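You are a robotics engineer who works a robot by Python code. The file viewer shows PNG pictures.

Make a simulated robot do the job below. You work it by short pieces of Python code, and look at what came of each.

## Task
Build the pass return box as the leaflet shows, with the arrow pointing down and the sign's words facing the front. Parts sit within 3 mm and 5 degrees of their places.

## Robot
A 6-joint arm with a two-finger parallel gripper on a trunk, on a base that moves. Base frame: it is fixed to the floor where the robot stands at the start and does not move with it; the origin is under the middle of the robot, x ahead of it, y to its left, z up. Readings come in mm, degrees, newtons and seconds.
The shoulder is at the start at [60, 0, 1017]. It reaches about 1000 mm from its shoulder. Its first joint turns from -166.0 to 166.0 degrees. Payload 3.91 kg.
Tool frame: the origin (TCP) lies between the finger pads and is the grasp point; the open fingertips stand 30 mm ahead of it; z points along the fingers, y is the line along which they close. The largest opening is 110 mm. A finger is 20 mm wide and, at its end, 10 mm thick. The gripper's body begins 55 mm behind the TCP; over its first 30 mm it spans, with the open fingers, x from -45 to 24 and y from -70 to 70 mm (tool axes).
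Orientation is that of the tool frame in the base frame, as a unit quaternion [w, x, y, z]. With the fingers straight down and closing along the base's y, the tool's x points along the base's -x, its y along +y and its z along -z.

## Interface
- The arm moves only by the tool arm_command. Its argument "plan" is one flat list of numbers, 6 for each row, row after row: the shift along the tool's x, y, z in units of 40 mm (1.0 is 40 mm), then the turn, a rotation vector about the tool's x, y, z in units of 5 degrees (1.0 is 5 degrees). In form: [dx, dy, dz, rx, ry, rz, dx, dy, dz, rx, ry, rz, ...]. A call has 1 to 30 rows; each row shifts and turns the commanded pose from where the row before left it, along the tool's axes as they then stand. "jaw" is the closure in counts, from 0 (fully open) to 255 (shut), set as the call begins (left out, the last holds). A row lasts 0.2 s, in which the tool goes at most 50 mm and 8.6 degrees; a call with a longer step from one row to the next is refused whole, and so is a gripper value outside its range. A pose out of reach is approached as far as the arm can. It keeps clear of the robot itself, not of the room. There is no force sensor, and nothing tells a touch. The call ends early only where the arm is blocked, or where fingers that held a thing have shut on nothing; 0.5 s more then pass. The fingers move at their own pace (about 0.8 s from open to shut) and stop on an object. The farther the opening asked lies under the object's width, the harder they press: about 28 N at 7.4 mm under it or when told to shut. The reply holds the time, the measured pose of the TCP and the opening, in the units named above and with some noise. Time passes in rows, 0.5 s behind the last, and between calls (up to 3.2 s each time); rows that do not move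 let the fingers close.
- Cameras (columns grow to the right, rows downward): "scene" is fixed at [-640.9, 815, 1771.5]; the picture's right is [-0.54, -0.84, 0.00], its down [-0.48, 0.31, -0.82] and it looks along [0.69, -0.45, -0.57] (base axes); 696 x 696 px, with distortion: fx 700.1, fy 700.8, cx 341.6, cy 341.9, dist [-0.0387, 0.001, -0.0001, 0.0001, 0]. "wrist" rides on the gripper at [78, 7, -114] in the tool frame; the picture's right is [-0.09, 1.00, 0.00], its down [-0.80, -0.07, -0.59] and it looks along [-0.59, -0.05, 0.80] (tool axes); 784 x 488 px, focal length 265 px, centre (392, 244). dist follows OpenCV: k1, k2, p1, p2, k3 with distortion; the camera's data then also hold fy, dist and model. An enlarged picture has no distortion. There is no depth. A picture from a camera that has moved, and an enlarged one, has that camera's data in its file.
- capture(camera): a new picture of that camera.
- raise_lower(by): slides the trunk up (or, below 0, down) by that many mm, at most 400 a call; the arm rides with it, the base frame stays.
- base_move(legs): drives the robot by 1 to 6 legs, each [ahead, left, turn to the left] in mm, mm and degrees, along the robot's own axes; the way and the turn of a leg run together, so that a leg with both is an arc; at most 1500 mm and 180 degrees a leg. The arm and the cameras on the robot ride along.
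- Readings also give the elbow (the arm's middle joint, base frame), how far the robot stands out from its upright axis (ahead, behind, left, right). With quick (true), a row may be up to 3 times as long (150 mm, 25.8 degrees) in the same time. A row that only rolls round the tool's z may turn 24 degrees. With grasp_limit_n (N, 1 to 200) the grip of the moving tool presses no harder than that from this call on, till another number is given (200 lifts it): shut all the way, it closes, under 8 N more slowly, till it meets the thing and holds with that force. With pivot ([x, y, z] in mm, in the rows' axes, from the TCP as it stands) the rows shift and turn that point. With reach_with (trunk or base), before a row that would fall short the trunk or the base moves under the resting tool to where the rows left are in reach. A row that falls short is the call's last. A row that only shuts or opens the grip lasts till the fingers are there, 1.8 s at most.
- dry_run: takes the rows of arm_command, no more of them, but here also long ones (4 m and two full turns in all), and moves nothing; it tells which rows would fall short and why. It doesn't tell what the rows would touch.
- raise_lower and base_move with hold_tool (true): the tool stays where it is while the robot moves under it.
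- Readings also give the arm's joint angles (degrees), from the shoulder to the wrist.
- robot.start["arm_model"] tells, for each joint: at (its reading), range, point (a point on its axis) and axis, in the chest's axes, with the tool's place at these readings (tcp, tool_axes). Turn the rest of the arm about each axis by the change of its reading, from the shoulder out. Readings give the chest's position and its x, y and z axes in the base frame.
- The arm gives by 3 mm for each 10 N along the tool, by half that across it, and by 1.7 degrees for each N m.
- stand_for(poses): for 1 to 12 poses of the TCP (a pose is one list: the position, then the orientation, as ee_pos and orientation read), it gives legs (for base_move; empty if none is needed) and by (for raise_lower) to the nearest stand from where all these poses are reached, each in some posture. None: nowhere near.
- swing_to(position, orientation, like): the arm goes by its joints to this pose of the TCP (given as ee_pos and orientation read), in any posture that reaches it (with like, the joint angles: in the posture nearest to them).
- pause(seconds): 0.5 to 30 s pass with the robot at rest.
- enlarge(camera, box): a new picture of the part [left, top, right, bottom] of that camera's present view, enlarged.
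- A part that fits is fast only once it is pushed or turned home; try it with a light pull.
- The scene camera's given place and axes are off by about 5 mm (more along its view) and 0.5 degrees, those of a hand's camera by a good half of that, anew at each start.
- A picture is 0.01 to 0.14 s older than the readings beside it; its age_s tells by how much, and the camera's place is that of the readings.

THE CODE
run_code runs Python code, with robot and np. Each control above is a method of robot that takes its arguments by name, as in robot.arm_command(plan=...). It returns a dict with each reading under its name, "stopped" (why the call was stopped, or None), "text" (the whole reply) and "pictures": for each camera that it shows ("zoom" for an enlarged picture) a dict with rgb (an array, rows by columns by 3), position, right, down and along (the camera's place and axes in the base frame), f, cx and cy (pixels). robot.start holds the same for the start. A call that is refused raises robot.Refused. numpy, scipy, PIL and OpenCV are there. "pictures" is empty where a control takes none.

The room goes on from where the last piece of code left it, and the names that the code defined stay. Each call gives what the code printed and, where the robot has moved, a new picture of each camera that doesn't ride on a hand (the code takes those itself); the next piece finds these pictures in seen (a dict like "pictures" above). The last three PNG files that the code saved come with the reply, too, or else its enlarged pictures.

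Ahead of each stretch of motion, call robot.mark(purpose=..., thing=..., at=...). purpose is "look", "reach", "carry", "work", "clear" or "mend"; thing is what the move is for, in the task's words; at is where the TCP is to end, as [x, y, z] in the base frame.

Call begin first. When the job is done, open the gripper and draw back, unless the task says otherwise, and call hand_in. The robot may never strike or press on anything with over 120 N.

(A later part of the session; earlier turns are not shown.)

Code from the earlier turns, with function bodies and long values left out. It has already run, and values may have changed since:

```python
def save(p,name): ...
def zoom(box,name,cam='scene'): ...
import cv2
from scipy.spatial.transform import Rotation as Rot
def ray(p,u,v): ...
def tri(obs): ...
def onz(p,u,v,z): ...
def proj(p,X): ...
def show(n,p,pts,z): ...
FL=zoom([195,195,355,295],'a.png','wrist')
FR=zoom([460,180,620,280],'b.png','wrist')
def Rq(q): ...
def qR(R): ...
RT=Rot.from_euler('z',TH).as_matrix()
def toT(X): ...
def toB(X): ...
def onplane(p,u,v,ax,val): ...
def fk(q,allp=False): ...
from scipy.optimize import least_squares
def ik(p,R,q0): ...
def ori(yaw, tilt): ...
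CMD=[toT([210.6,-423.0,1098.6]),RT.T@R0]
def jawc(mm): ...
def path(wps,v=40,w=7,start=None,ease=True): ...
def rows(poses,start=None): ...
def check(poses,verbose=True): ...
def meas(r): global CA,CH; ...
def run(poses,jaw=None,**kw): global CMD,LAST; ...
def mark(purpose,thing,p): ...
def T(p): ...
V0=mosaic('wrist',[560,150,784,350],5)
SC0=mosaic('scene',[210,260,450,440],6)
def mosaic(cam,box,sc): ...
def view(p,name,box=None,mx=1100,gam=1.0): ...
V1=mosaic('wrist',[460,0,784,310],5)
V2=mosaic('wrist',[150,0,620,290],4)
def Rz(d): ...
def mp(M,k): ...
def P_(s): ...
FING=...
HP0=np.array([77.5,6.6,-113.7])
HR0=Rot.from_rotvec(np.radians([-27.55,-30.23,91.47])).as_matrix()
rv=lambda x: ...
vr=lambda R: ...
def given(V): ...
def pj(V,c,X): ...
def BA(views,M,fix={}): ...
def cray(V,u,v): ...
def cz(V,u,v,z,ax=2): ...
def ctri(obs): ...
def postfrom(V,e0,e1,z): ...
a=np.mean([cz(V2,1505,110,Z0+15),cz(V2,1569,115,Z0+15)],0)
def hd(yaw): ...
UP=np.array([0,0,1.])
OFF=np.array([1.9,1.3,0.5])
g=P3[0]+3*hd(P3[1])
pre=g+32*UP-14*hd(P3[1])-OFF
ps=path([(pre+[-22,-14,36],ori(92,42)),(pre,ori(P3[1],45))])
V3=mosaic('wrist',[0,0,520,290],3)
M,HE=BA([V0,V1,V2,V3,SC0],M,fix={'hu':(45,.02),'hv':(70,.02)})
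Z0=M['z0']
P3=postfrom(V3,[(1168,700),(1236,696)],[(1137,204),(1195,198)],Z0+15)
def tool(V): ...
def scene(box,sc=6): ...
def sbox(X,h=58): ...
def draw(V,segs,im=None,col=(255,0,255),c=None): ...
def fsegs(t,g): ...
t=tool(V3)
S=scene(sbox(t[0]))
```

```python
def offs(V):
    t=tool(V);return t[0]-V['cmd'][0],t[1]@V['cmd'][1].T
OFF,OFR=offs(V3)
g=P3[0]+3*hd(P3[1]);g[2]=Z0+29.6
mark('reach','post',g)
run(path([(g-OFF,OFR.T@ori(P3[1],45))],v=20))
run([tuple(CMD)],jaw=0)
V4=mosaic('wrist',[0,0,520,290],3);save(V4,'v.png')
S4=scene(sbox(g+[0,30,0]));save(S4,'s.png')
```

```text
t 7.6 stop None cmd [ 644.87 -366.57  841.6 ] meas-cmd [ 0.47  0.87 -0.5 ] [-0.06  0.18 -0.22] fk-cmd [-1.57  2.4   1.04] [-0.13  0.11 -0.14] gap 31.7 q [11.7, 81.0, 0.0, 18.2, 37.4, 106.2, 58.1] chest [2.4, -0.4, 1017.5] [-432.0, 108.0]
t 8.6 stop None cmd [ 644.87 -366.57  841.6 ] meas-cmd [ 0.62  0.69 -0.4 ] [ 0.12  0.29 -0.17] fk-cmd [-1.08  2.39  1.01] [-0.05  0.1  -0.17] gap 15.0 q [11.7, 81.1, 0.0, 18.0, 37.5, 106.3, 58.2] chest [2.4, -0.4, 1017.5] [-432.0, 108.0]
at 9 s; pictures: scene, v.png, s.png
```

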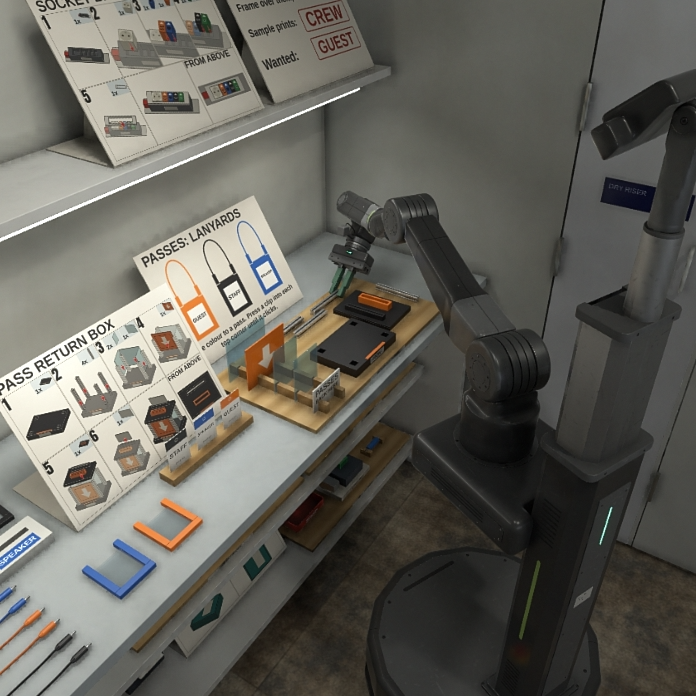

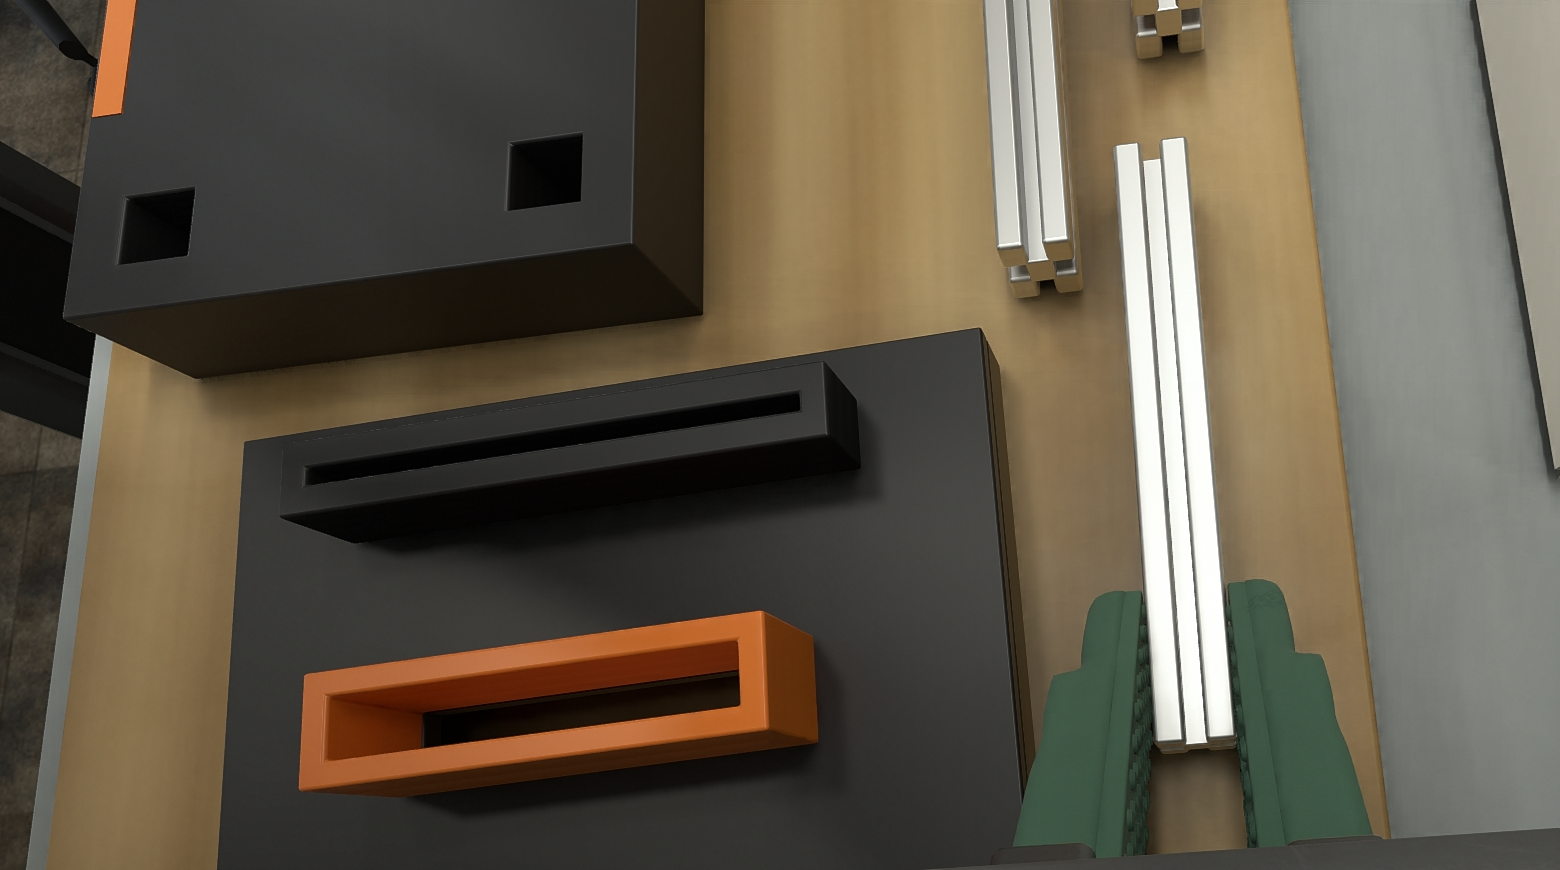

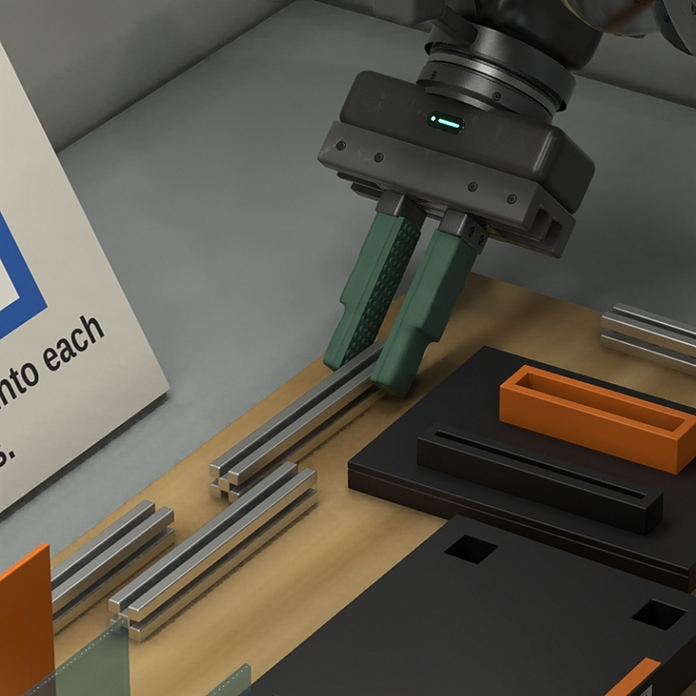

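```python
from scipy.ndimage import map_coordinates, gaussian_filter
def loop(pre): 
    q=[mp(M,pre+s) for s in ('--','-+','++','+-')];return list(zip(q,q[1:]+q[:1]))
def segs_base(holes=('--','-+','+-','++')):
    s=loop('t')+loop('r')
    for h in holes: s+=loop('h'+h)
    return s
def segs_lid(): return loop('l')+loop('c')+loop('s')
def samples(segs,step=2.5,end=1.5):
    X=[];D=[];I=[]
    for i,(a,b) in enumerate(segs):
        L=np.linalg.norm(b-a);d=(b-a)/L;e=min(end,L*.3);n=int(np.clip(L/step,3,40))
        for t in np.linspace(e,L-e,n): X.append(a+d*t);D.append(d);I.append(i)
    return np.array(X),np.array(D),np.array(I)
def prep(V):
    if 'g' not in V:
        im=V['rgb'].astype(np.float32);V['g']=cv2.GaussianBlur(255*(im/255)**.8,(0,0),.9)
        gr=(im[...,1]>1.25*im[...,0])&(im[...,1]>1.08*im[...,2])&(im[...,1]>25)
        gr=cv2.morphologyEx(gr.astype(np.uint8),cv2.MORPH_OPEN,np.ones((5,5)));m=cv2.dilate(gr,np.ones((15,15)))>0
        if V['cam']=='wrist':
            yy,xx=np.mgrid[:im.shape[0],:im.shape[1]];x=(xx-V['cx'])/V['f']*265.2+392;y=(yy-V['cy'])/V['f']*265.2+244
            m|=(y>293-(x-217)*0.066)&(x>170)&(x<640)|(y>325)
        V['mask']=m
    return V['g']
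def search(V,c,X,D,k,thr=2.0):
    g=prep(V);q=pj(V,c,X);t=pj(V,c,X+D*.5)-q;t/=np.linalg.norm(t,axis=1)[:,None];n=np.stack([-t[:,1],t[:,0]],1)
    s=np.arange(-k-1,k+1.01,.5);H,W=g.shape[:2]
    pr=0
    for o in (-2,0,2):
        Q=q[:,None]+n[:,None]*s[None,:,None]+t[:,None]*o
        pr=pr+np.stack([map_coordinates(g[...,ch],[Q[...,1],Q[...,0]],order=1,mode='nearest') for ch in range(3)],-1)/3
    gr=np.linalg.norm(pr[:,2:]-pr[:,:-2],axis=2);s=s[1:-1]
    j=np.argmax(np.sqrt(gr)*np.exp(-.5*(s/(k*1.0))**2)*np.pad((gr[:,1:-1]>=gr[:,2:])&(gr[:,1:-1]>=gr[:,:-2]),((0,0),(1,1))),1).clip(1,len(s)-2);ii=np.arange(len(j))
    a,b,cc=gr[ii,j-1],gr[ii,j],gr[ii,j+1];sub=np.clip(.5*(a-cc)/(a-2*b+cc-1e-9),-1,1)*.5
    e=q+n*(s[j]+sub)[:,None]
    ok=(b>thr)&(q[:,0]>3)&(q[:,0]<W-4)&(q[:,1]>3)&(q[:,1]<H-4)&(((X-c[0])@c[1])[:,2]>20)
    ok&=~V['mask'][q[:,1].clip(0,H-1).astype(int),q[:,0].clip(0,W-1).astype(int)]
    return e,n,ok
def hidden(o,X,boxes):
    h=np.zeros(len(X),bool)
    for p,R,hs in boxes:
        a=(o-p)@R;d=(X-o)@R;hs=np.array(hs,float)
        with np.errstate(divide='ignore',invalid='ignore'):
            t1=(-hs-a)/d;t2=(hs-a)/d
        tn=np.minimum(t1,t2).max(1);tf=np.maximum(t1,t2).min(1);h|=(tn<tf)&(tn<1-1e-4)&(tf>0)
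    return h
def locate(V,segs,boxes=(),guess=None,ks=(14,9,5,3,3),quiet=False):
    g=given(V);Rt=g[1]@HR0.T;pt=g[0]-Rt@HP0
    pt=(pt+toT(V['read']['ee_pos']))/2;Rt=rv(vr(RT.T@Rq(V['read']['orientation'])@Rt.T)/2)@Rt
    if guess is not None: pt,Rt=guess
    c0=(pt+Rt@HE[0],Rt@HE[1]);X,D,I=samples(segs);v=~hidden(c0[0],X,boxes);X,D,I=X[v],D[v],I[v]
    cf=lambda x:(c0[0]+x[:3],rv(x[3:])@c0[1]);x=np.zeros(6)
    for k in ks:
        e,n,ok=search(V,cf(x),X,D,k)
        s=least_squares(lambda x:np.r_[((pj(V,cf(x),X[ok])-e[ok])*n[ok]).sum(1),x[:3]/1.,x[3:]/.15],x,loss='cauchy',f_scale=max(.7,k/5));x=s.x
    V['c']=cf(x);r=s.fun[:-6];o=offs(V);V['dbg']=(e[ok],r,I[ok])
    if not quiet: print('locate n',ok.sum(),'inl',(abs(r)<1.2).mean().round(2),'med',np.median(abs(r)).round(2),'dx',x,'| tool',tool(V)[0],'off',o[0],vr(o[1]))
    return tool(V)
for V in (V1,V2,V3):
    c=V['c'];print(tool(V)[0],vr(offs(V)[1]));locate(V,segs_base()+segs_lid());V['c']=c
t4=locate(V4,segs_base()+segs_lid())
P=postfrom(V4,[(1154,741),(1236,736)],[(1114,145),(1187,138)],Z0+15.7)
V4z=mosaic('wrist',[315,30,446,260],6);V4z['c']=V4['c'];save(V4z,'v.png')
```

```text
[ 330.32 -428.34 1049.8 ] [-0.14  0.08  0.23]
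locate n 593 inl 0.99 med 0.37 dx [ 0.75  0.36  0.66  0.01  0.17 -0.05] | tool [ 330.81 -428.32 1050.28] off [0.81 1.68 0.28] [-0.14  0.22  0.22]
[ 546.97 -413.68  966.16] [-0.28  0.11  0.02]
locate n 442 inl 0.99 med 0.3 dx [-0.16 -0.6  -0.16  0.16 -0.06 -0.03] | tool [ 546.95 -413.97  965.54] off [1.95 1.03 0.54] [-0.14  0.06 -0.  ]
[ 643.97 -379.32  871.76] [-0.03  0.14 -0.15]
locate n 464 inl 0.9 med 0.21 dx [ 0.19 -0.87 -0.32 -0.01 -0.14 -0.03] | tool [ 644.12 -379.97  872.33] off [0.78 0.81 0.17] [ 0.04 -0.01 -0.23]
locate n 423 inl 0.85 med 0.23 dx [-0.24 -0.77 -0.16 -0.03 -0.1  -0.1 ] | tool [ 646.29 -366.35  840.92] off [ 1.42  0.22 -0.68] [ 0.03  0.12 -0.34]
[ 646.29 -368.73  827.3 ] [ 649.15 -239.62  827.3 ] len 129.14 w 15.58 15.68 yaw 88.73
at 9 s; pictures: v.png
```

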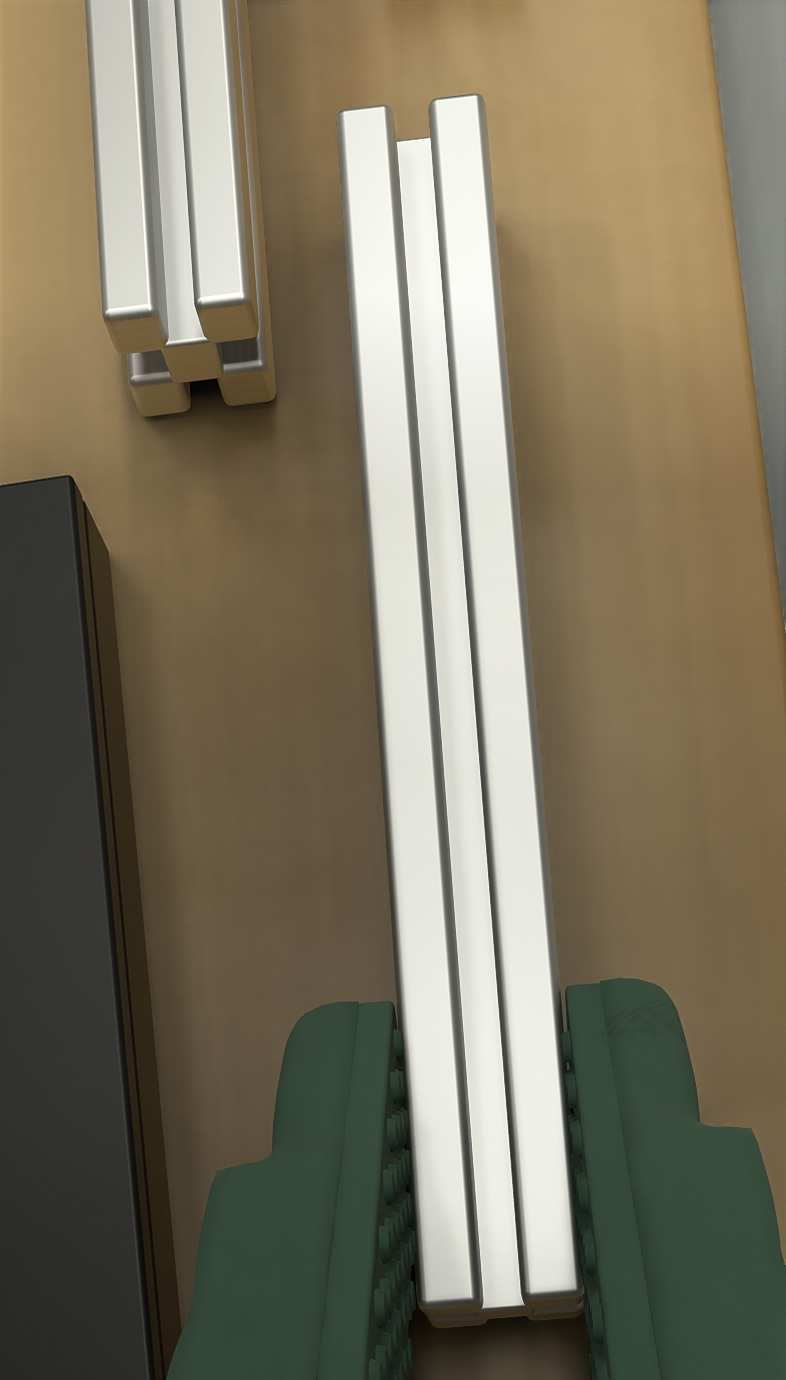

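```python
def mul(A,B): return A[0]+A[1]@B[0],A[1]@B[1]
def inv(A): return -A[1].T@A[0],A[1].T
def lying(c,yaw): # post frame: origin bottom-end centre, z toward the gripped end
    return np.array([c[0],c[1],Z0+8])+65*hd(yaw),np.stack([hd(yaw-90),UP,-hd(yaw)],1)
def post_from_px(V,e0,e1):
    a=np.mean([cz(V,*x,Z0+15.7) for x in e0],0);b=np.mean([cz(V,*x,Z0+15.7) for x in e1],0);yaw=np.degrees(np.arctan2(*(b-a)[1::-1]));print(a,b,np.linalg.norm(b-a),yaw)
    return lying((a+b)/2,yaw)
PW=post_from_px(V4z,[(419,1304),(583,1295)],[(337,108),(486,93)])
G=mul(inv(t4),PW);print(G)
def hole(h,dz=0): return np.mean([mp(M,'h'+h+s) for s in ('--','++')],0)+dz*UP
def tcmd(obj,G,off=None):
    t=mul(obj,inv(G));o=off or (OFF,OFR);return t[0]-o[0],o[1].T@t[1]
OFF,OFR=offs(V4)
def postR(phi,yaw=0): return Rz(yaw)@rv([90-phi,0,0])
print(postR(0,-1.3),PW[1])
h=hole('+-')
ps=path([tcmd((PW[0]+[-2,0,34],postR(4,-1.3)),G),tcmd((np.array([595,-236,878.]),postR(45,-1)),G),tcmd((h+[10,0,36],postR(83,-.4)),G),tcmd((h+[0,0,7],Rz(M['byaw'])),G)]);check(ps)
print([mul(p,G)[0].round() for p in ps])
```

```text
[ 646.32 -368.92  827.3 ] [ 649.18 -239.26  827.3 ] 129.69313062236685 88.7335875486619
(array([ 74.82,  -0.63, 105.14]), array([[ 0.  ,  0.71, -0.71],
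       [ 1.  ,  0.  ,  0.01],
       [ 0.  , -0.71, -0.71]]))
[[ 1.    0.   -0.02]
 [-0.02  0.   -1.  ]
 [ 0.    1.    0.  ]] [[ 1.    0.   -0.02]
 [-0.02  0.   -1.  ]
 [ 0.    1.   -0.  ]]
[ 644. -366.  863.] [ 11.  79.   0.  19.  36. 106.  59.] 0.0
[ 641. -363.  900.] [ 10.  73.   0.  24.  32. 103.  59.] 0.0
[ 634. -356.  926.] [ 9. 67.  0. 31. 27. 98. 59.] 0.0
[ 625. -347.  945.] [ 7. 62.  0. 38. 21. 92. 59.] 0.0
[ 617. -338.  960.] [ 4. 57.  0. 45. 16. 86. 60.] 0.0
[ 607. -328.  972.] [ 2. 52.  0. 52. 10. 80. 63.] 0.0
[ 598. -317.  980.] [-1. 49.  0. 58.  4. 75. 66.] 0.0
[ 587. -306.  986.] [-3. 45.  0. 65. -3. 69. 71.] 0.0
[ 576. -292.  991.] [ -6.  42.   0.  71. -11.  64.  78.] 0.0
[ 564. -277.  994.] [-10.  39.   0.  78. -19.  60.  86.] 0.0
[ 552. -261.  997.] [-13.  37.   0.  84. -28.  57.  95.] 0.0
[ 540. -245.  999.] [-16.  36.   0.  90. -38.  56. 105.] 0.0
[ 529. -229. 1000.] [-20.  35.   0.  95. -47.  56. 115.] 0.0
[ 521. -218.  984.] [-22.  37.   0. 100. -54.  56. 124.] 0.0
[ 518. -212.  969.] [-23.  38.   0. 102. -58.  57. 130.] 0.0
15 every row is in reach
[array([ 646., -239.,  838.]), array([ 643., -239.,  863.]), array([ 636., -237.,  874.]), array([ 627., -236.,  880.]), array([ 618., -235.,  882.]), array([ 609., -235.,  882.]), array([ 599., -236.,  880.]), array([ 588., -237.,  877.]), array([ 577., -237.,  874.]), array([ 565., -236.,  872.]), array([ 552., -235.,  871.]), array([ 540., -234.,  871.]), array([ 529., -234.,  871.]), array([ 522., -234.,  855.]), array([ 518., -234.,  842.])]
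at 9 s; pictures: scene
```

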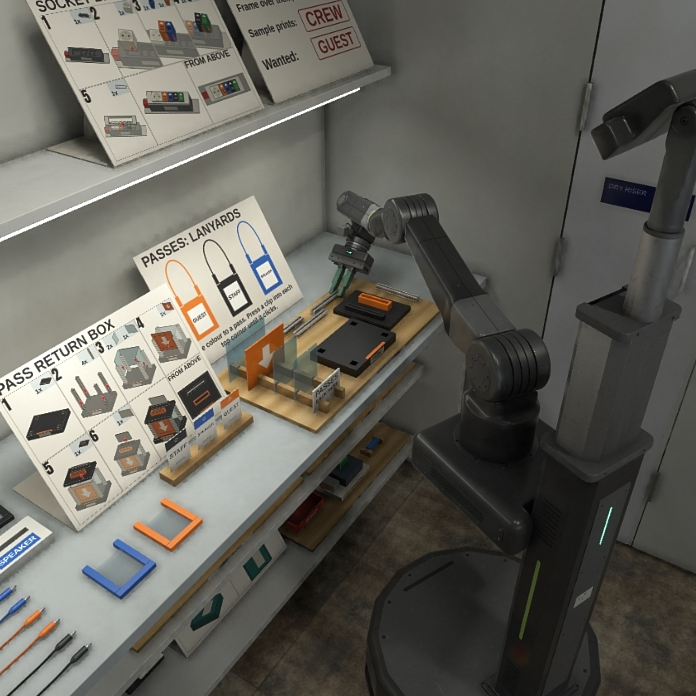

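```python
mark('carry','post',ps[-1][0]-25*UP)
run(ps)
V5=mosaic('wrist',[200,0,520,280],5);save(V5,'v.png')
S5=scene(sbox(h+[-20,20,50]));save(S5,'s.png')
```

```text
t 12.6 stop None cmd [ 517.96 -212.3   969.29] meas-cmd [0.72 0.96 0.41] [-0.14  0.14  0.02] fk-cmd [-0.58  0.54  1.4 ] [-0.18  0.15  0.06] gap 15.0 q [-23.1, 38.1, 0.0, 101.6, -57.9, 56.8, 129.8] chest [0.8, 0.3, 1019.0] [-432.0, 108.0]
at 13 s; pictures: scene, v.png, s.png
```

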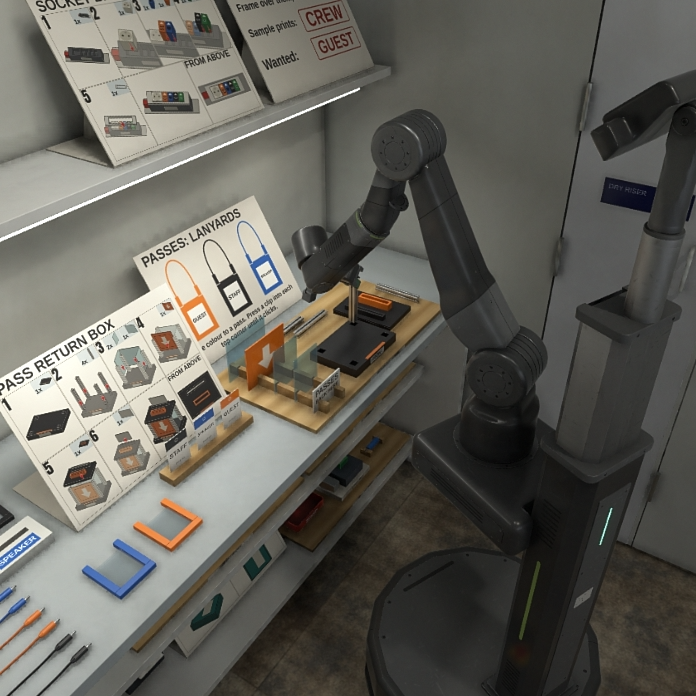

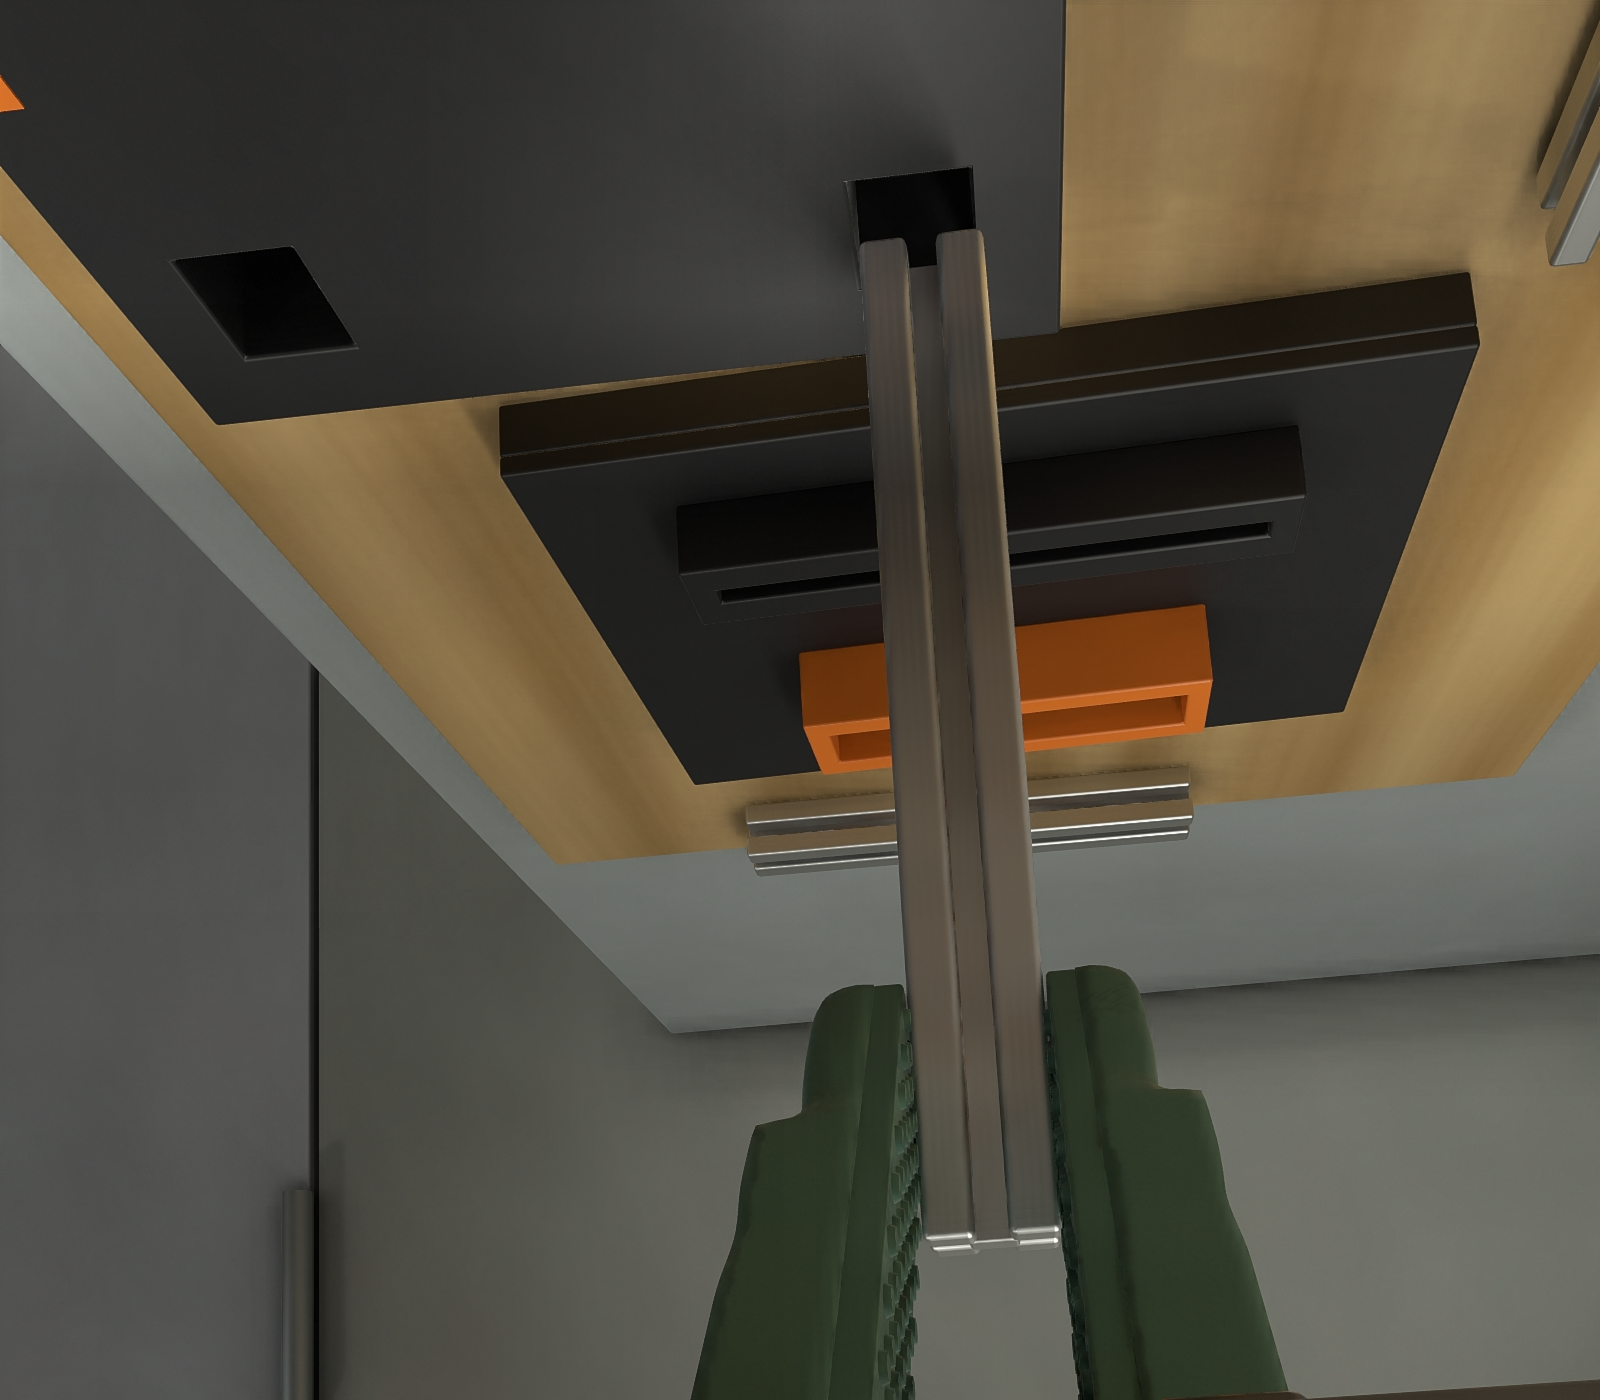

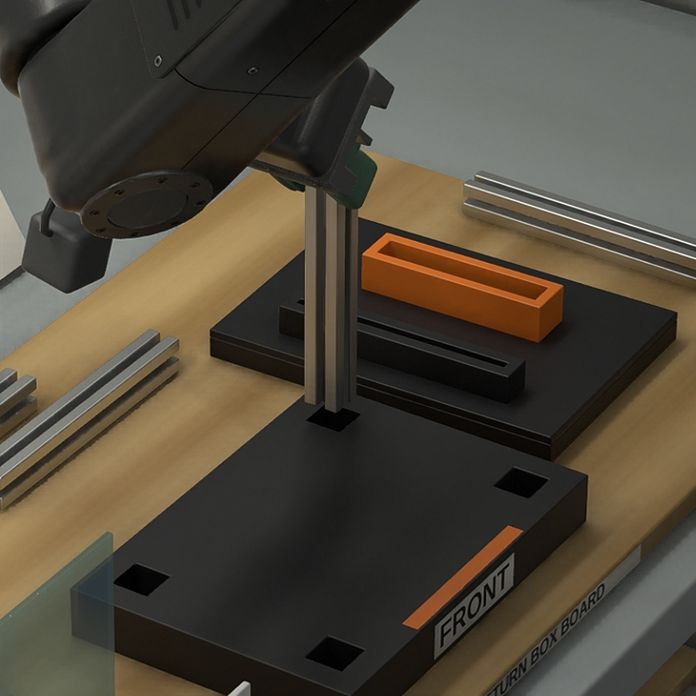

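```python
def kloop(pre):
    q=[pre+s for s in ('--','-+','++','+-')];return list(zip(q,q[1:]+q[:1]))
KS=kloop('t')+kloop('r')+sum([kloop('h'+x) for x in ('--','-+','+-','++')],[])+kloop('l')+kloop('c')+kloop('s')+kloop('b')
def fixedboxes():
    return [(np.array([M['bU'],M['bV'],Z0+M['bH']/2]),Rz(M['byaw']),[M['bu']-.3,M['bv']-.3,M['bH']/2-.1]),
      (np.array([M['lU'],M['lV'],Z0+M['lH']/2]),Rz(M['lyaw']),[M['la']-.3,M['lb']-.3,M['lH']/2-.1]),
      ((mp(M,'c--')+mp(M,'c++'))/2-9.1*UP,Rz(M['lyaw']),[M['ca'],M['cw'],9]),((mp(M,'o--')+mp(M,'o++'))/2-7.1*UP,Rz(M['lyaw']),[M['oa']+.5,M['ow']+.5,7])]
def postbox(P,m=1): return (P[0]+P[1][:,2]*65,P[1],[8+m,8+m,65+m])
tg=(CMD[0]+[.7,.7,.3],CMD[1]);V5['boxes']=[postbox(mul(tg,G),2)]
t5=locate(V5,segs_base()+segs_lid(),V5['boxes']+fixedboxes())
def EBA(views,M,HE,fix):
    keys=list(M);n=len(keys);obs=[]
    for V in views:
        X,D,I=samples([(mp(M,a),mp(M,b)) for a,b in KS]);v=~hidden(V['c'][0],X,V.get('boxes',[])+fixedboxes());X,D,I=X[v],D[v],I[v]
        e,nn,ok=search(V,V['c'],X,D,3);A=np.array([mp(M,a) for a,b in KS])[I];B=np.array([mp(M,b) for a,b in KS])[I]
        t=np.linalg.norm(X-A,axis=1)/np.linalg.norm(B-A,axis=1);cnt=np.bincount(I[ok],minlength=len(KS))
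        obs.append((I[ok],t[ok,None],e[ok],nn[ok],np.sqrt(2/np.maximum(cnt[I[ok]],4))))
    def unpack(x):
        return dict(zip(keys,x[:n])),(HP0+x[n:n+3],rv(x[n+3:n+6])@HR0),[(V['c'][0]+x[n+6+6*i:n+9+6*i],rv(x[n+9+6*i:n+12+6*i])@V['c'][1]) for i,V in enumerate(views)]
    def f(x):
        m,he,cs=unpack(x);res=[x[n:n+3]/2.5,x[n+3:n+6]/.3,[(m['fz']-30)/.5,(m['fw']-10)/1,m['fo']/1]]+[[(m[k]-v)/s] for k,(v,s) in fix.items()]+[(x[:n]-[M[k] for k in keys])/5]
        A=np.array([mp(m,a) for a,b in KS]);B=np.array([mp(m,b) for a,b in KS])
        for V,s,g,uv in FING: res.append((pj(V,he,[s[0]*m['fw'],s[1]*(g/2+m['fo']),m['fz']])-uv)/2.5)
        for V,c,(I,t,e,nn,w) in zip(views,cs,obs):
            r=((pj(V,c,A[I]*(1-t)+B[I]*t)-e)*nn).sum(1);res.append(np.sign(r)*np.sqrt(np.log1p(r*r))*w/.5)
            g=given(V)
            if V['cam']=='scene': res+=[(c[0]-g[0])/6,vr(c[1]@g[1].T)/.5]
            else:
                Rt=c[1]@he[1].T;pt=c[0]-Rt@he[0]
                res+=[(pt+Rt@HP0-g[0])/.7,vr(Rt@HR0@g[1].T)/.12,(pt-toT(V['read']['ee_pos']))/.7,vr(Rt@(RT.T@Rq(V['read']['orientation'])).T)/.12]
        return np.concatenate(res)
    s=least_squares(f,np.r_[[M[k] for k in keys],HE[0]-HP0,vr(HE[1]@HR0.T),np.zeros(6*len(views))],max_nfev=25)
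    m,he,cs=unpack(s.x);sd=np.sqrt(np.diag(np.linalg.pinv(s.jac.T@s.jac)))
    print(' '.join(f'{k}={m[k]:.2f}' for k,e in zip(keys,sd)));print('he',s.x[n:n+6],sd[n:n+6])
    A=np.array([mp(m,a) for a,b in KS]);B=np.array([mp(m,b) for a,b in KS])
    for V,c,(I,t,e,nn,w) in zip(views,cs,obs):
        V['c']=c;r=np.median(abs(((pj(V,c,A[I]*(1-t)+B[I]*t)-e)*nn).sum(1))).round(2)
        if V['cam']=='scene': print('scene',r,c[0]-V['position'],vr(c[1]@given(V)[1].T))
        else:
            Rt=c[1]@he[1].T;pt=c[0]-Rt@he[0];print('wrist',r,'tool-cmd',pt-V['cmd'][0],vr(Rt@V['cmd'][1].T),'tool-read',pt-toT(V['read']['ee_pos']))
    return m,he
for it in range(2):
    M,HE=EBA([V0,V1,V2,V3,V4,V5,SC0],M,HE,{'hu':(45,.02),'hv':(70,.02)});Z0=M['z0']
V4z['c']=V4['c'];S5['c']=SC0['c']
PW=post_from_px(V4z,[(419,1304),(583,1295)],[(337,108),(486,93)]);G=mul(inv(tool(V4)),PW)
P=mul(tool(V5),G);print('post-hole',P[0]-hole('+-'),vr(P[1]@Rz(M['byaw']).T))
def psegs(P):
    f=lambda *x:P[0]+P[1]@np.array(x)
    s=[(f(x,y,0),f(x,y,130)) for x,y in ((8,8),(-8,8),(-8,-8),(2,8),(-2,8))]
    for z in (0,130): s+=[(f(8,8,z),f(2,8,z)),(f(-8,8,z),f(-2,8,z))]
    return s+[(f(-8,8,0),f(-8,-8,0))]
def crop(V,segs,X,h=100,k=4,gam=.6):
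    u,v=pj(V,V['c'],X);l,t=int(u-h),int(v-h)
    im=cv2.warpAffine(V['rgb'],np.array([[k,0,-k*l],[0,k,-k*t]],float),(2*h*k,2*h*k),flags=cv2.INTER_CUBIC)
    im=(255*(im/255.)**gam).astype(np.uint8)
    W=dict(rgb=im,f=V['f']*k,cx=(V['cx']-l)*k,cy=(V['cy']-t)*k,c=V['c']);W['rgb']=draw(W,segs);return W
a=crop(V5,psegs(P)+segs_base(),P[0],120,3);b=crop(S5,psegs(P)+segs_base(),P[0],45,8)
view(np.hstack([a['rgb'],b['rgb']]),'v.png',mx=1500)
```

```text
locate n 334 inl 0.78 med 0.45 dx [-0.28 -0.19 -0.01 -0.11 -0.19  0.06] | tool [ 519.27 -211.55  969.82] off [1.31 0.75 0.52] [-0.22 -0.09  0.09]
z0=811.81 bU=474.50 bV=-163.12 byaw=-0.40 bH=22.73 bu=64.80 bv=89.78 hu=45.00 hv=70.00 su=8.28 sv=8.35 st1=63.66 st2=56.47 stv=40.13 stz=0.53 lU=527.10 lV=-336.50 lyaw=1.61 la=83.25 lb=58.25 lH=13.65 cb=-15.12 ca=43.93 cw=10.92 cH=31.52 ob=38.01 oa=55.80 ow=7.51 oH=27.59 sa=50.75 sw=2.03 fz=29.58 fw=9.63 fo=0.86
he [ 1.81 -1.67  1.54 -0.01 -0.09  0.24] [0.28 0.18 0.38 0.04 0.04 0.05]
wrist 0.16 tool-cmd [-0.07 -0.18  0.14] [ 0.03 -0.04 -0.03] tool-read [ 0.93 -0.41  0.34]
wrist 0.18 tool-cmd [ 0.3   1.72 -0.26] [-0.12  0.1   0.22] tool-read [-0.73 -0.01 -0.16]
wrist 0.29 tool-cmd [1.88 1.34 0.91] [-0.23  0.15  0.06] tool-read [-0.11 -0.13  0.21]
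wrist 0.16 tool-cmd [ 0.46  1.4  -0.12] [-0.    0.17 -0.14] tool-read [ 1.59  0.03 -0.46]
wrist 0.22 tool-cmd [ 1.    0.87 -0.85] [ 0.01  0.26 -0.23] tool-read [ 0.38  0.18 -0.45]
wrist 0.24 tool-cmd [1.45 0.98 0.63] [-0.18  0.07  0.09] tool-read [0.73 0.03 0.22]
scene 0.28 [-1.3   2.18  5.59] [-0.02 -0.33 -0.1 ]
z0=811.80 bU=474.47 bV=-163.11 byaw=-0.39 bH=22.72 bu=64.82 bv=89.78 hu=45.00 hv=70.00 su=8.27 sv=8.35 st1=63.65 st2=56.47 stv=40.13 stz=0.53 lU=527.07 lV=-336.44 lyaw=1.61 la=83.25 lb=58.21 lH=13.62 cb=-15.17 ca=43.93 cw=10.92 cH=31.49 ob=37.97 oa=55.80 ow=7.51 oH=27.57 sa=50.76 sw=2.03 fz=29.60 fw=9.63 fo=0.86
he [ 1.8  -1.67  1.58 -0.01 -0.09  0.24] [0.28 0.18 0.38 0.04 0.04 0.05]
wrist 0.15 tool-cmd [-0.07 -0.21  0.15] [ 0.03 -0.05 -0.03] tool-read [ 0.92 -0.43  0.35]
wrist 0.17 tool-cmd [ 0.28  1.72 -0.35] [-0.11  0.09  0.21] tool-read [-0.74 -0.02 -0.25]
wrist 0.27 tool-cmd [1.9  1.38 0.88] [-0.23  0.16  0.07] tool-read [-0.09 -0.09  0.18]
wrist 0.16 tool-cmd [ 0.46  1.36 -0.03] [-0.01  0.16 -0.15] tool-read [ 1.6  -0.01 -0.37]
wrist 0.23 tool-cmd [ 0.98  0.87 -0.85] [ 0.01  0.26 -0.23] tool-read [ 0.37  0.18 -0.45]
wrist 0.25 tool-cmd [1.46 1.   0.64] [-0.17  0.08  0.08] tool-read [0.74 0.05 0.24]
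scene 0.28 [-1.59  1.9   5.76] [-0.01 -0.34 -0.09]
[ 645.87 -368.38  827.5 ] [ 648.46 -239.27  827.5 ] 129.13584545279818 88.85235733474937
post-hole [0.64 0.79 8.6 ] [-0.17 -0.03  0.56]
at 13 s; pictures: v.png
```

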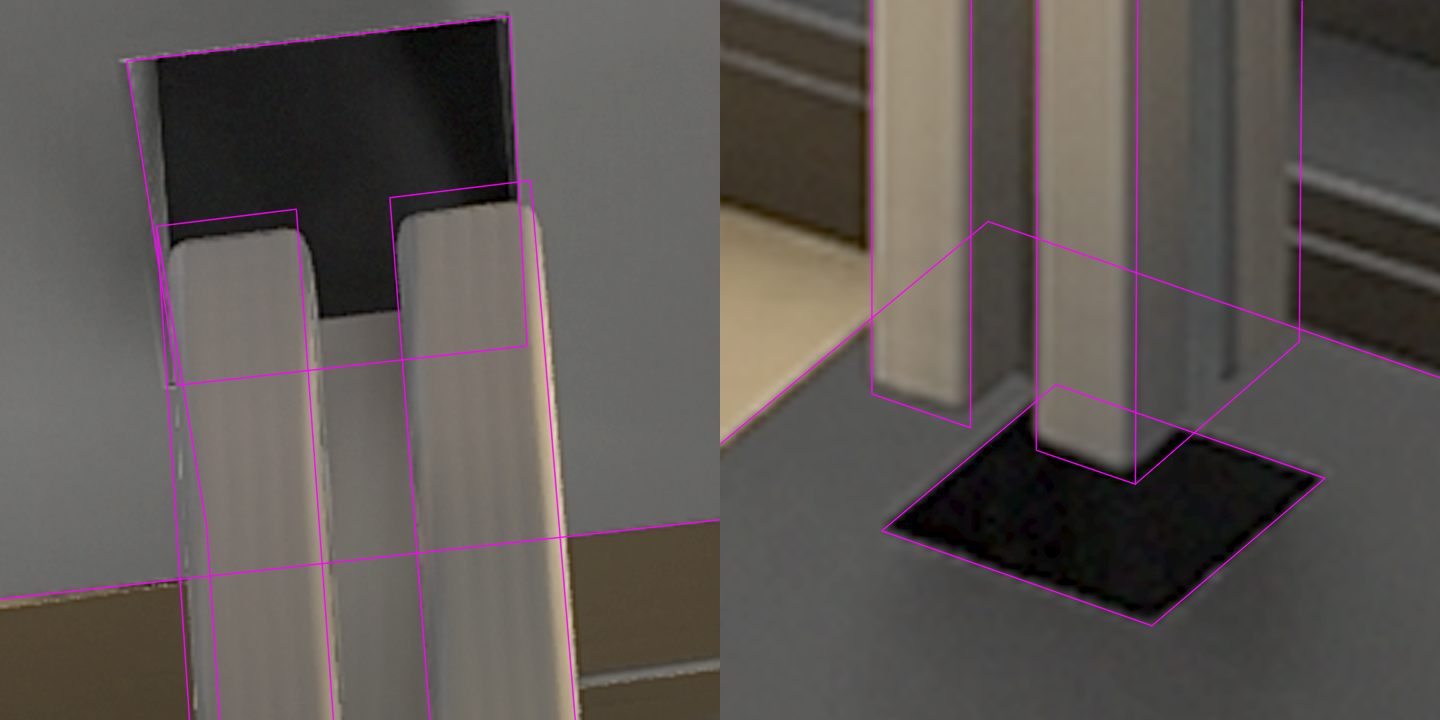

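```python
def fitobj(P0,vs,sig=(1,1,1,.5,.5,.3),ks=(8,5,3,3),boxes=(),about=None):
    # vs: list of (view, local segments)
    sm=[samples([(np.array(a,float),np.array(b,float)) for a,b in s],end=1.3) for V,s in vs];x=np.zeros(6)
    ab=P0[0]+P0[1]@np.array(about if about is not None else [0,0,0.])
    pf=lambda x:(ab+rv(x[3:])@(P0[0]-ab)+x[:3],rv(x[3:])@P0[1])
    for k in ks:
        P=pf(x);ob=[]
        for (V,s),(X,D,I) in zip(vs,sm):
            Xw=P[0]+X@P[1].T;e,n,ok=search(V,V['c'],Xw,D@P[1].T,k if V['cam']=='wrist' else max(2,k/2.5));ok&=~hidden(V['c'][0],Xw,boxes)
            cnt=np.bincount(I[ok],minlength=len(s));ob.append((V,X[ok],e[ok],n[ok],np.sqrt(2/np.maximum(cnt[I[ok]],3)),I[ok]))
        def rs(x):
            P=pf(x);return [((pj(V,V['c'],P[0]+X@P[1].T)-e)*n).sum(1) for V,X,e,n,w,I in ob]
        sc=max(1,k/3)
        s=least_squares(lambda x:np.concatenate([np.sign(r)*sc*np.sqrt(np.log1p(r*r/sc/sc))*o[4]/.7 for r,o in zip(rs(x),ob)]+[x/np.array(sig)]),x);x=s.x
    print('fit dx',x,'sd',np.sqrt(np.diag(np.linalg.pinv(s.jac.T@s.jac))),[[round(float(np.median(r[o[5]==i])),1) for i in np.unique(o[5])] for r,o in zip(rs(x),ob)])
    return pf(x)
PSW=[((8,7.3,0),(8,7.3,95)),((-8,7.3,0),(-8,7.3,95)),((8,7.8,.2),(2,7.8,.2)),((-8,7.8,.2),(-2,7.8,.2))]
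PSS=lambda L=75:[((7.8,7.8,0),(7.8,7.8,L)),((-7.8,-7.8,0),(-7.8,-7.8,L)),((-8,7.8,.2),(-2,7.8,.2))]
def post_from_px(V,e0,e1):
    a=np.mean([cz(V,*x,Z0+15.7) for x in e0],0);b=np.mean([cz(V,*x,Z0+15.7) for x in e1],0);yaw=np.degrees(np.arctan2(*(b-a)[1::-1]));print(a,b,np.linalg.norm(b-a),yaw)
    return lying(b-64.9*hd(yaw),yaw)
PW=post_from_px(V4z,[(419,1304),(583,1295)],[(337,108),(486,93)])
PW=fitobj(PW,[(V4z,PSW)],sig=(1,1,.05,.03,.03,1),ks=(4,3,2));G=mul(inv(tool(V4)),PW)
P=mul(tool(V5),G);print('prior',P[0]-hole('+-'))
P1=fitobj(P,[(V5,PSW)],sig=(.3,.2,.2,.5,.5,.2),about=(0,0,112));print(P1[0]-hole('+-'),vr(P1[1]@Rz(M['byaw']).T))
P=fitobj(P,[(V5,PSW),(S5,PSS())],sig=(.3,.4,.4,.5,.5,.2),about=(0,0,112));print(P[0]-hole('+-'),vr(P[1]@Rz(M['byaw']).T))
a=crop(V5,psegs(P)+segs_base(),P[0],120,2);b=crop(S5,psegs(P)+segs_base(),P[0]+20*UP,80,3)
view(np.hstack([a['rgb'],b['rgb']]),'v.png',mx=1500)
```

```text
[ 645.87 -368.38  827.5 ] [ 648.46 -239.27  827.5 ] 129.13584545279818 88.85235733474937
fit dx [-0.2  -0.26 -0.    0.    0.    0.08] sd [0.08 0.07 0.05 0.03 0.03 0.08] [[-0.2, 0.3, 0.1, 0.1]]
prior [0.45 0.79 9.19]
fit dx [ 0.04 -0.   -0.    0.05 -0.21 -0.01] sd [0.11 0.19 0.19 0.15 0.09 0.19] [[0.0, 0.0, 0.0, 0.0]]
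[0.9  0.88 9.19] [-0.13 -0.17  0.55]
fit dx [ 0.04  0.03  0.03  0.05 -0.22 -0.  ] sd [0.11 0.33 0.25 0.24 0.09 0.19] [[-0.0, 0.0, 0.1, -0.0], [0.0, 0.1, 0.4]]
[0.91 0.92 9.22] [-0.12 -0.17  0.56]
at 13 s; pictures: v.png
```

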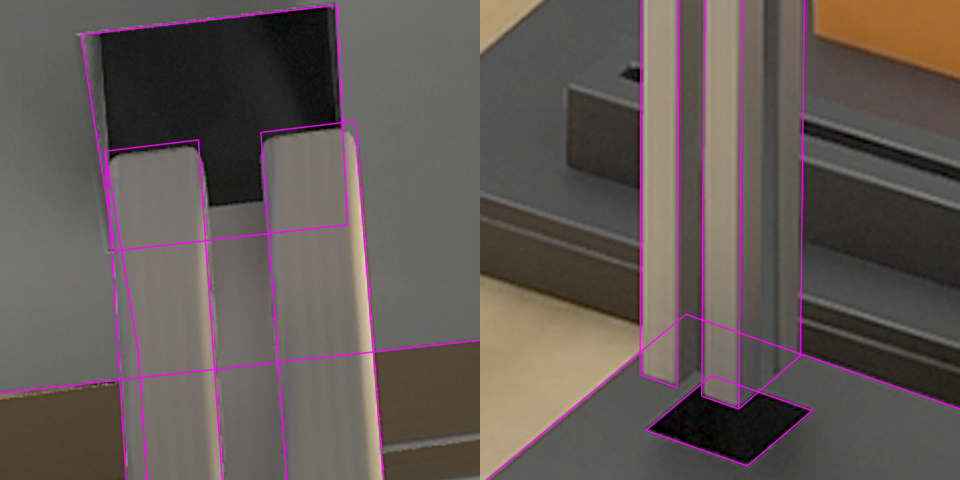

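```python
def delta(P,Pd): return mul(mul(Pd,inv(P)),tuple(CMD))
def postlook(hk,extra=(),show=True,L=75):
    global G,VV,SS
    VV=mosaic('wrist',[200,0,520,280] if hk[0]=='+' else [270,0,590,280],5);SS=scene(sbox(hole(hk)+[0,0,50]))
    g=given(VV);Rt=g[1]@HR0.T;tg=(g[0]-Rt@HP0,Rt)
    t=locate(VV,segs_base()+segs_lid(),[postbox(mul(tg,G),2)]+fixedboxes()+list(extra))
    P=mul(t,G);dz=P[0][2]-hole(hk)[2];print('prior',P[0]-hole(hk))
    if dz>0.5: vs=[(VV,PSW),(SS,PSS(L))]
    else:
        up=lambda S:[((a[0],a[1],-dz+2),b) for a,b in S[:2]];vs=[(VV,up(PSW)),(SS,up(PSS(L)))]
    P=fitobj(P,vs,sig=(.3,.3,.3,.5,.5,.2),about=(0,0,112),boxes=list(extra));print('post-hole',P[0]-hole(hk),vr(P[1]@Rz(M['byaw']).T))
    if show:
        a=crop(VV,psegs(P)+segs_base(),hole(hk),120,2);b=crop(SS,psegs(P)+segs_base(),hole(hk)+15*UP,80,3);c=crop(VV,psegs(P),P[0]+P[1][:,2]*130,120,2,1)
        view(np.hstack([a['rgb'],b['rgb'],c['rgb']]),'v.png',mx=1500)
    return P
G=mul(inv(tool(V5)),P)
RB=Rz(M['byaw'])
run(path([delta(P,(hole('+-',1.8),RB))],v=10))
P=postlook('+-')
```

```text
t 13.3 stop None cmd [ 517.62 -213.47  961.92] meas-cmd [0.47 0.32 0.28] [-0.14  0.02  0.11] fk-cmd [-1.09  0.53  0.78] [-0.28  0.02  0.1 ] gap 15.0 q [-22.9, 39.0, 0.0, 101.8, -58.3, 56.4, 131.0] chest [0.9, 0.4, 1019.0] [-432.0, 108.0]
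locate n 328 inl 0.92 med 0.26 dx [-0.47 -0.08  0.2  -0.07 -0.06  0.03] | tool [ 518.34 -212.72  962.16] off [0.72 0.75 0.24] [-0.26 -0.01  0.14]
prior [-0.53 -0.45  1.44]
fit dx [-0.02 -0.11 -0.21 -0.08  0.01 -0.04] sd [0.1  0.27 0.23 0.2  0.09 0.19] [[0.2, 0.0, 0.0, 0.1], [-0.5, -0.3, 0.1]]
post-hole [-0.56 -0.71  1.23] [-0.17 -0.09  0.02]
at 13 s; pictures: scene, v.png
```

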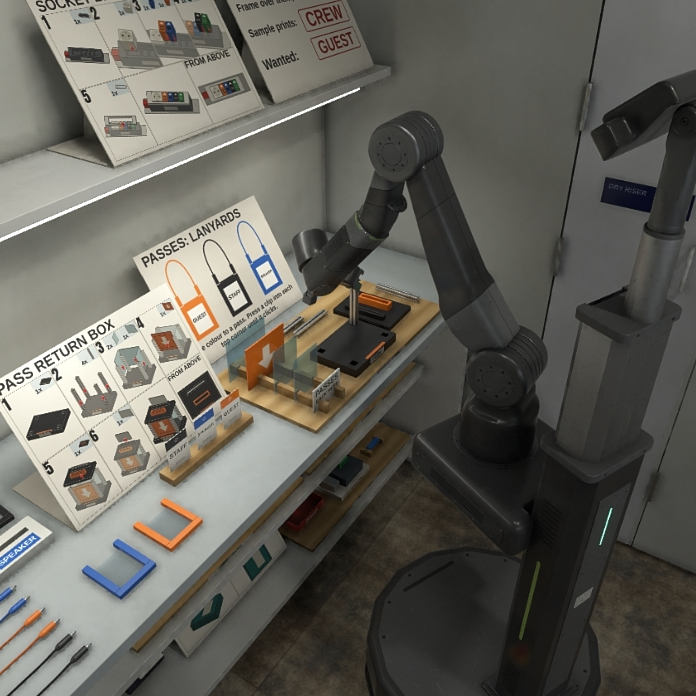

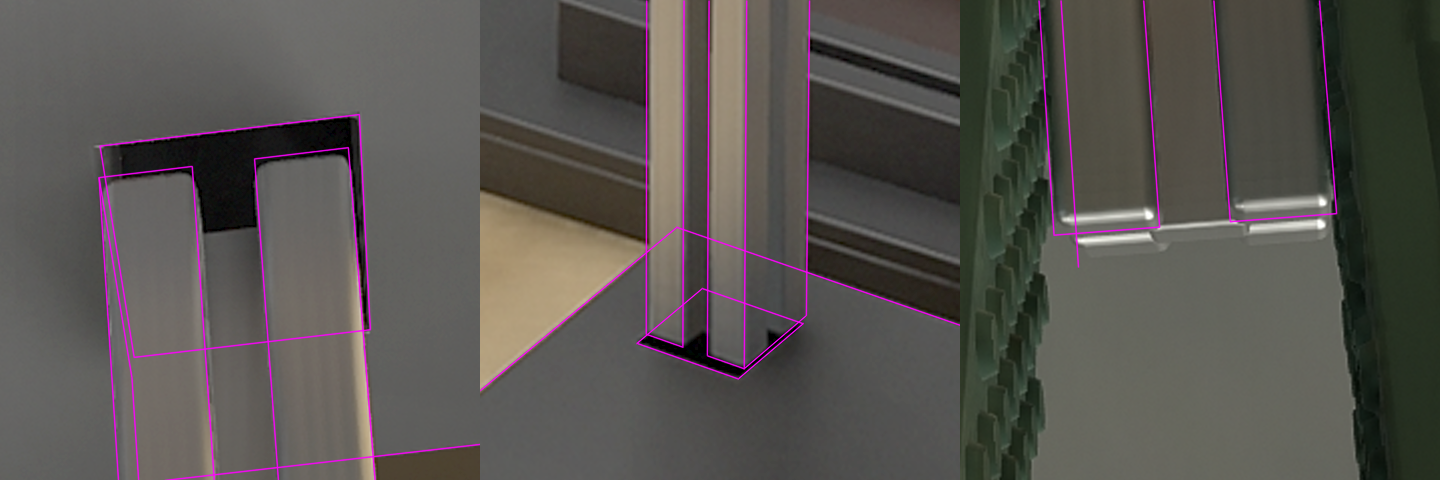

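```python
mark('work','post',CMD[0]-21*UP)
c=CMD[0]+[.5,.6,0]
run([(c-.3*UP,CMD[1]),(c-2*UP,CMD[1]),(c-4.5*UP,CMD[1]),(c-7*UP,CMD[1])])
P=postlook('+-')
```

```text
t 14.3 stop None cmd [ 518.12 -212.87  954.92] meas-cmd [0.65 0.51 0.68] [-0.14  0.02  0.11] fk-cmd [-0.98  1.29  0.61] [-0.25 -0.02  0.08] gap 15.0 q [-23.0, 39.8, 0.0, 102.0, -58.8, 55.9, 132.1] chest [0.9, 0.4, 1019.0] [-432.0, 108.0]
locate n 329 inl 0.92 med 0.27 dx [-0.17  0.23 -0.08 -0.04 -0.02  0.03] | tool [ 518.88 -211.8   954.89] off [ 0.76  1.07 -0.03] [-0.24 -0.02  0.15]
prior [ 0.03  0.51 -5.85]
fit dx [ 0.   -0.05  0.   -0.15  0.03 -0.  ] sd [0.11 0.26 0.3  0.26 0.09 0.2 ] [[0.1, -0.0], [-0.2, 0.0]]
post-hole [-0.03  0.18 -5.85] [-0.23 -0.07  0.06]
at 14 s; pictures: scene, v.png
```

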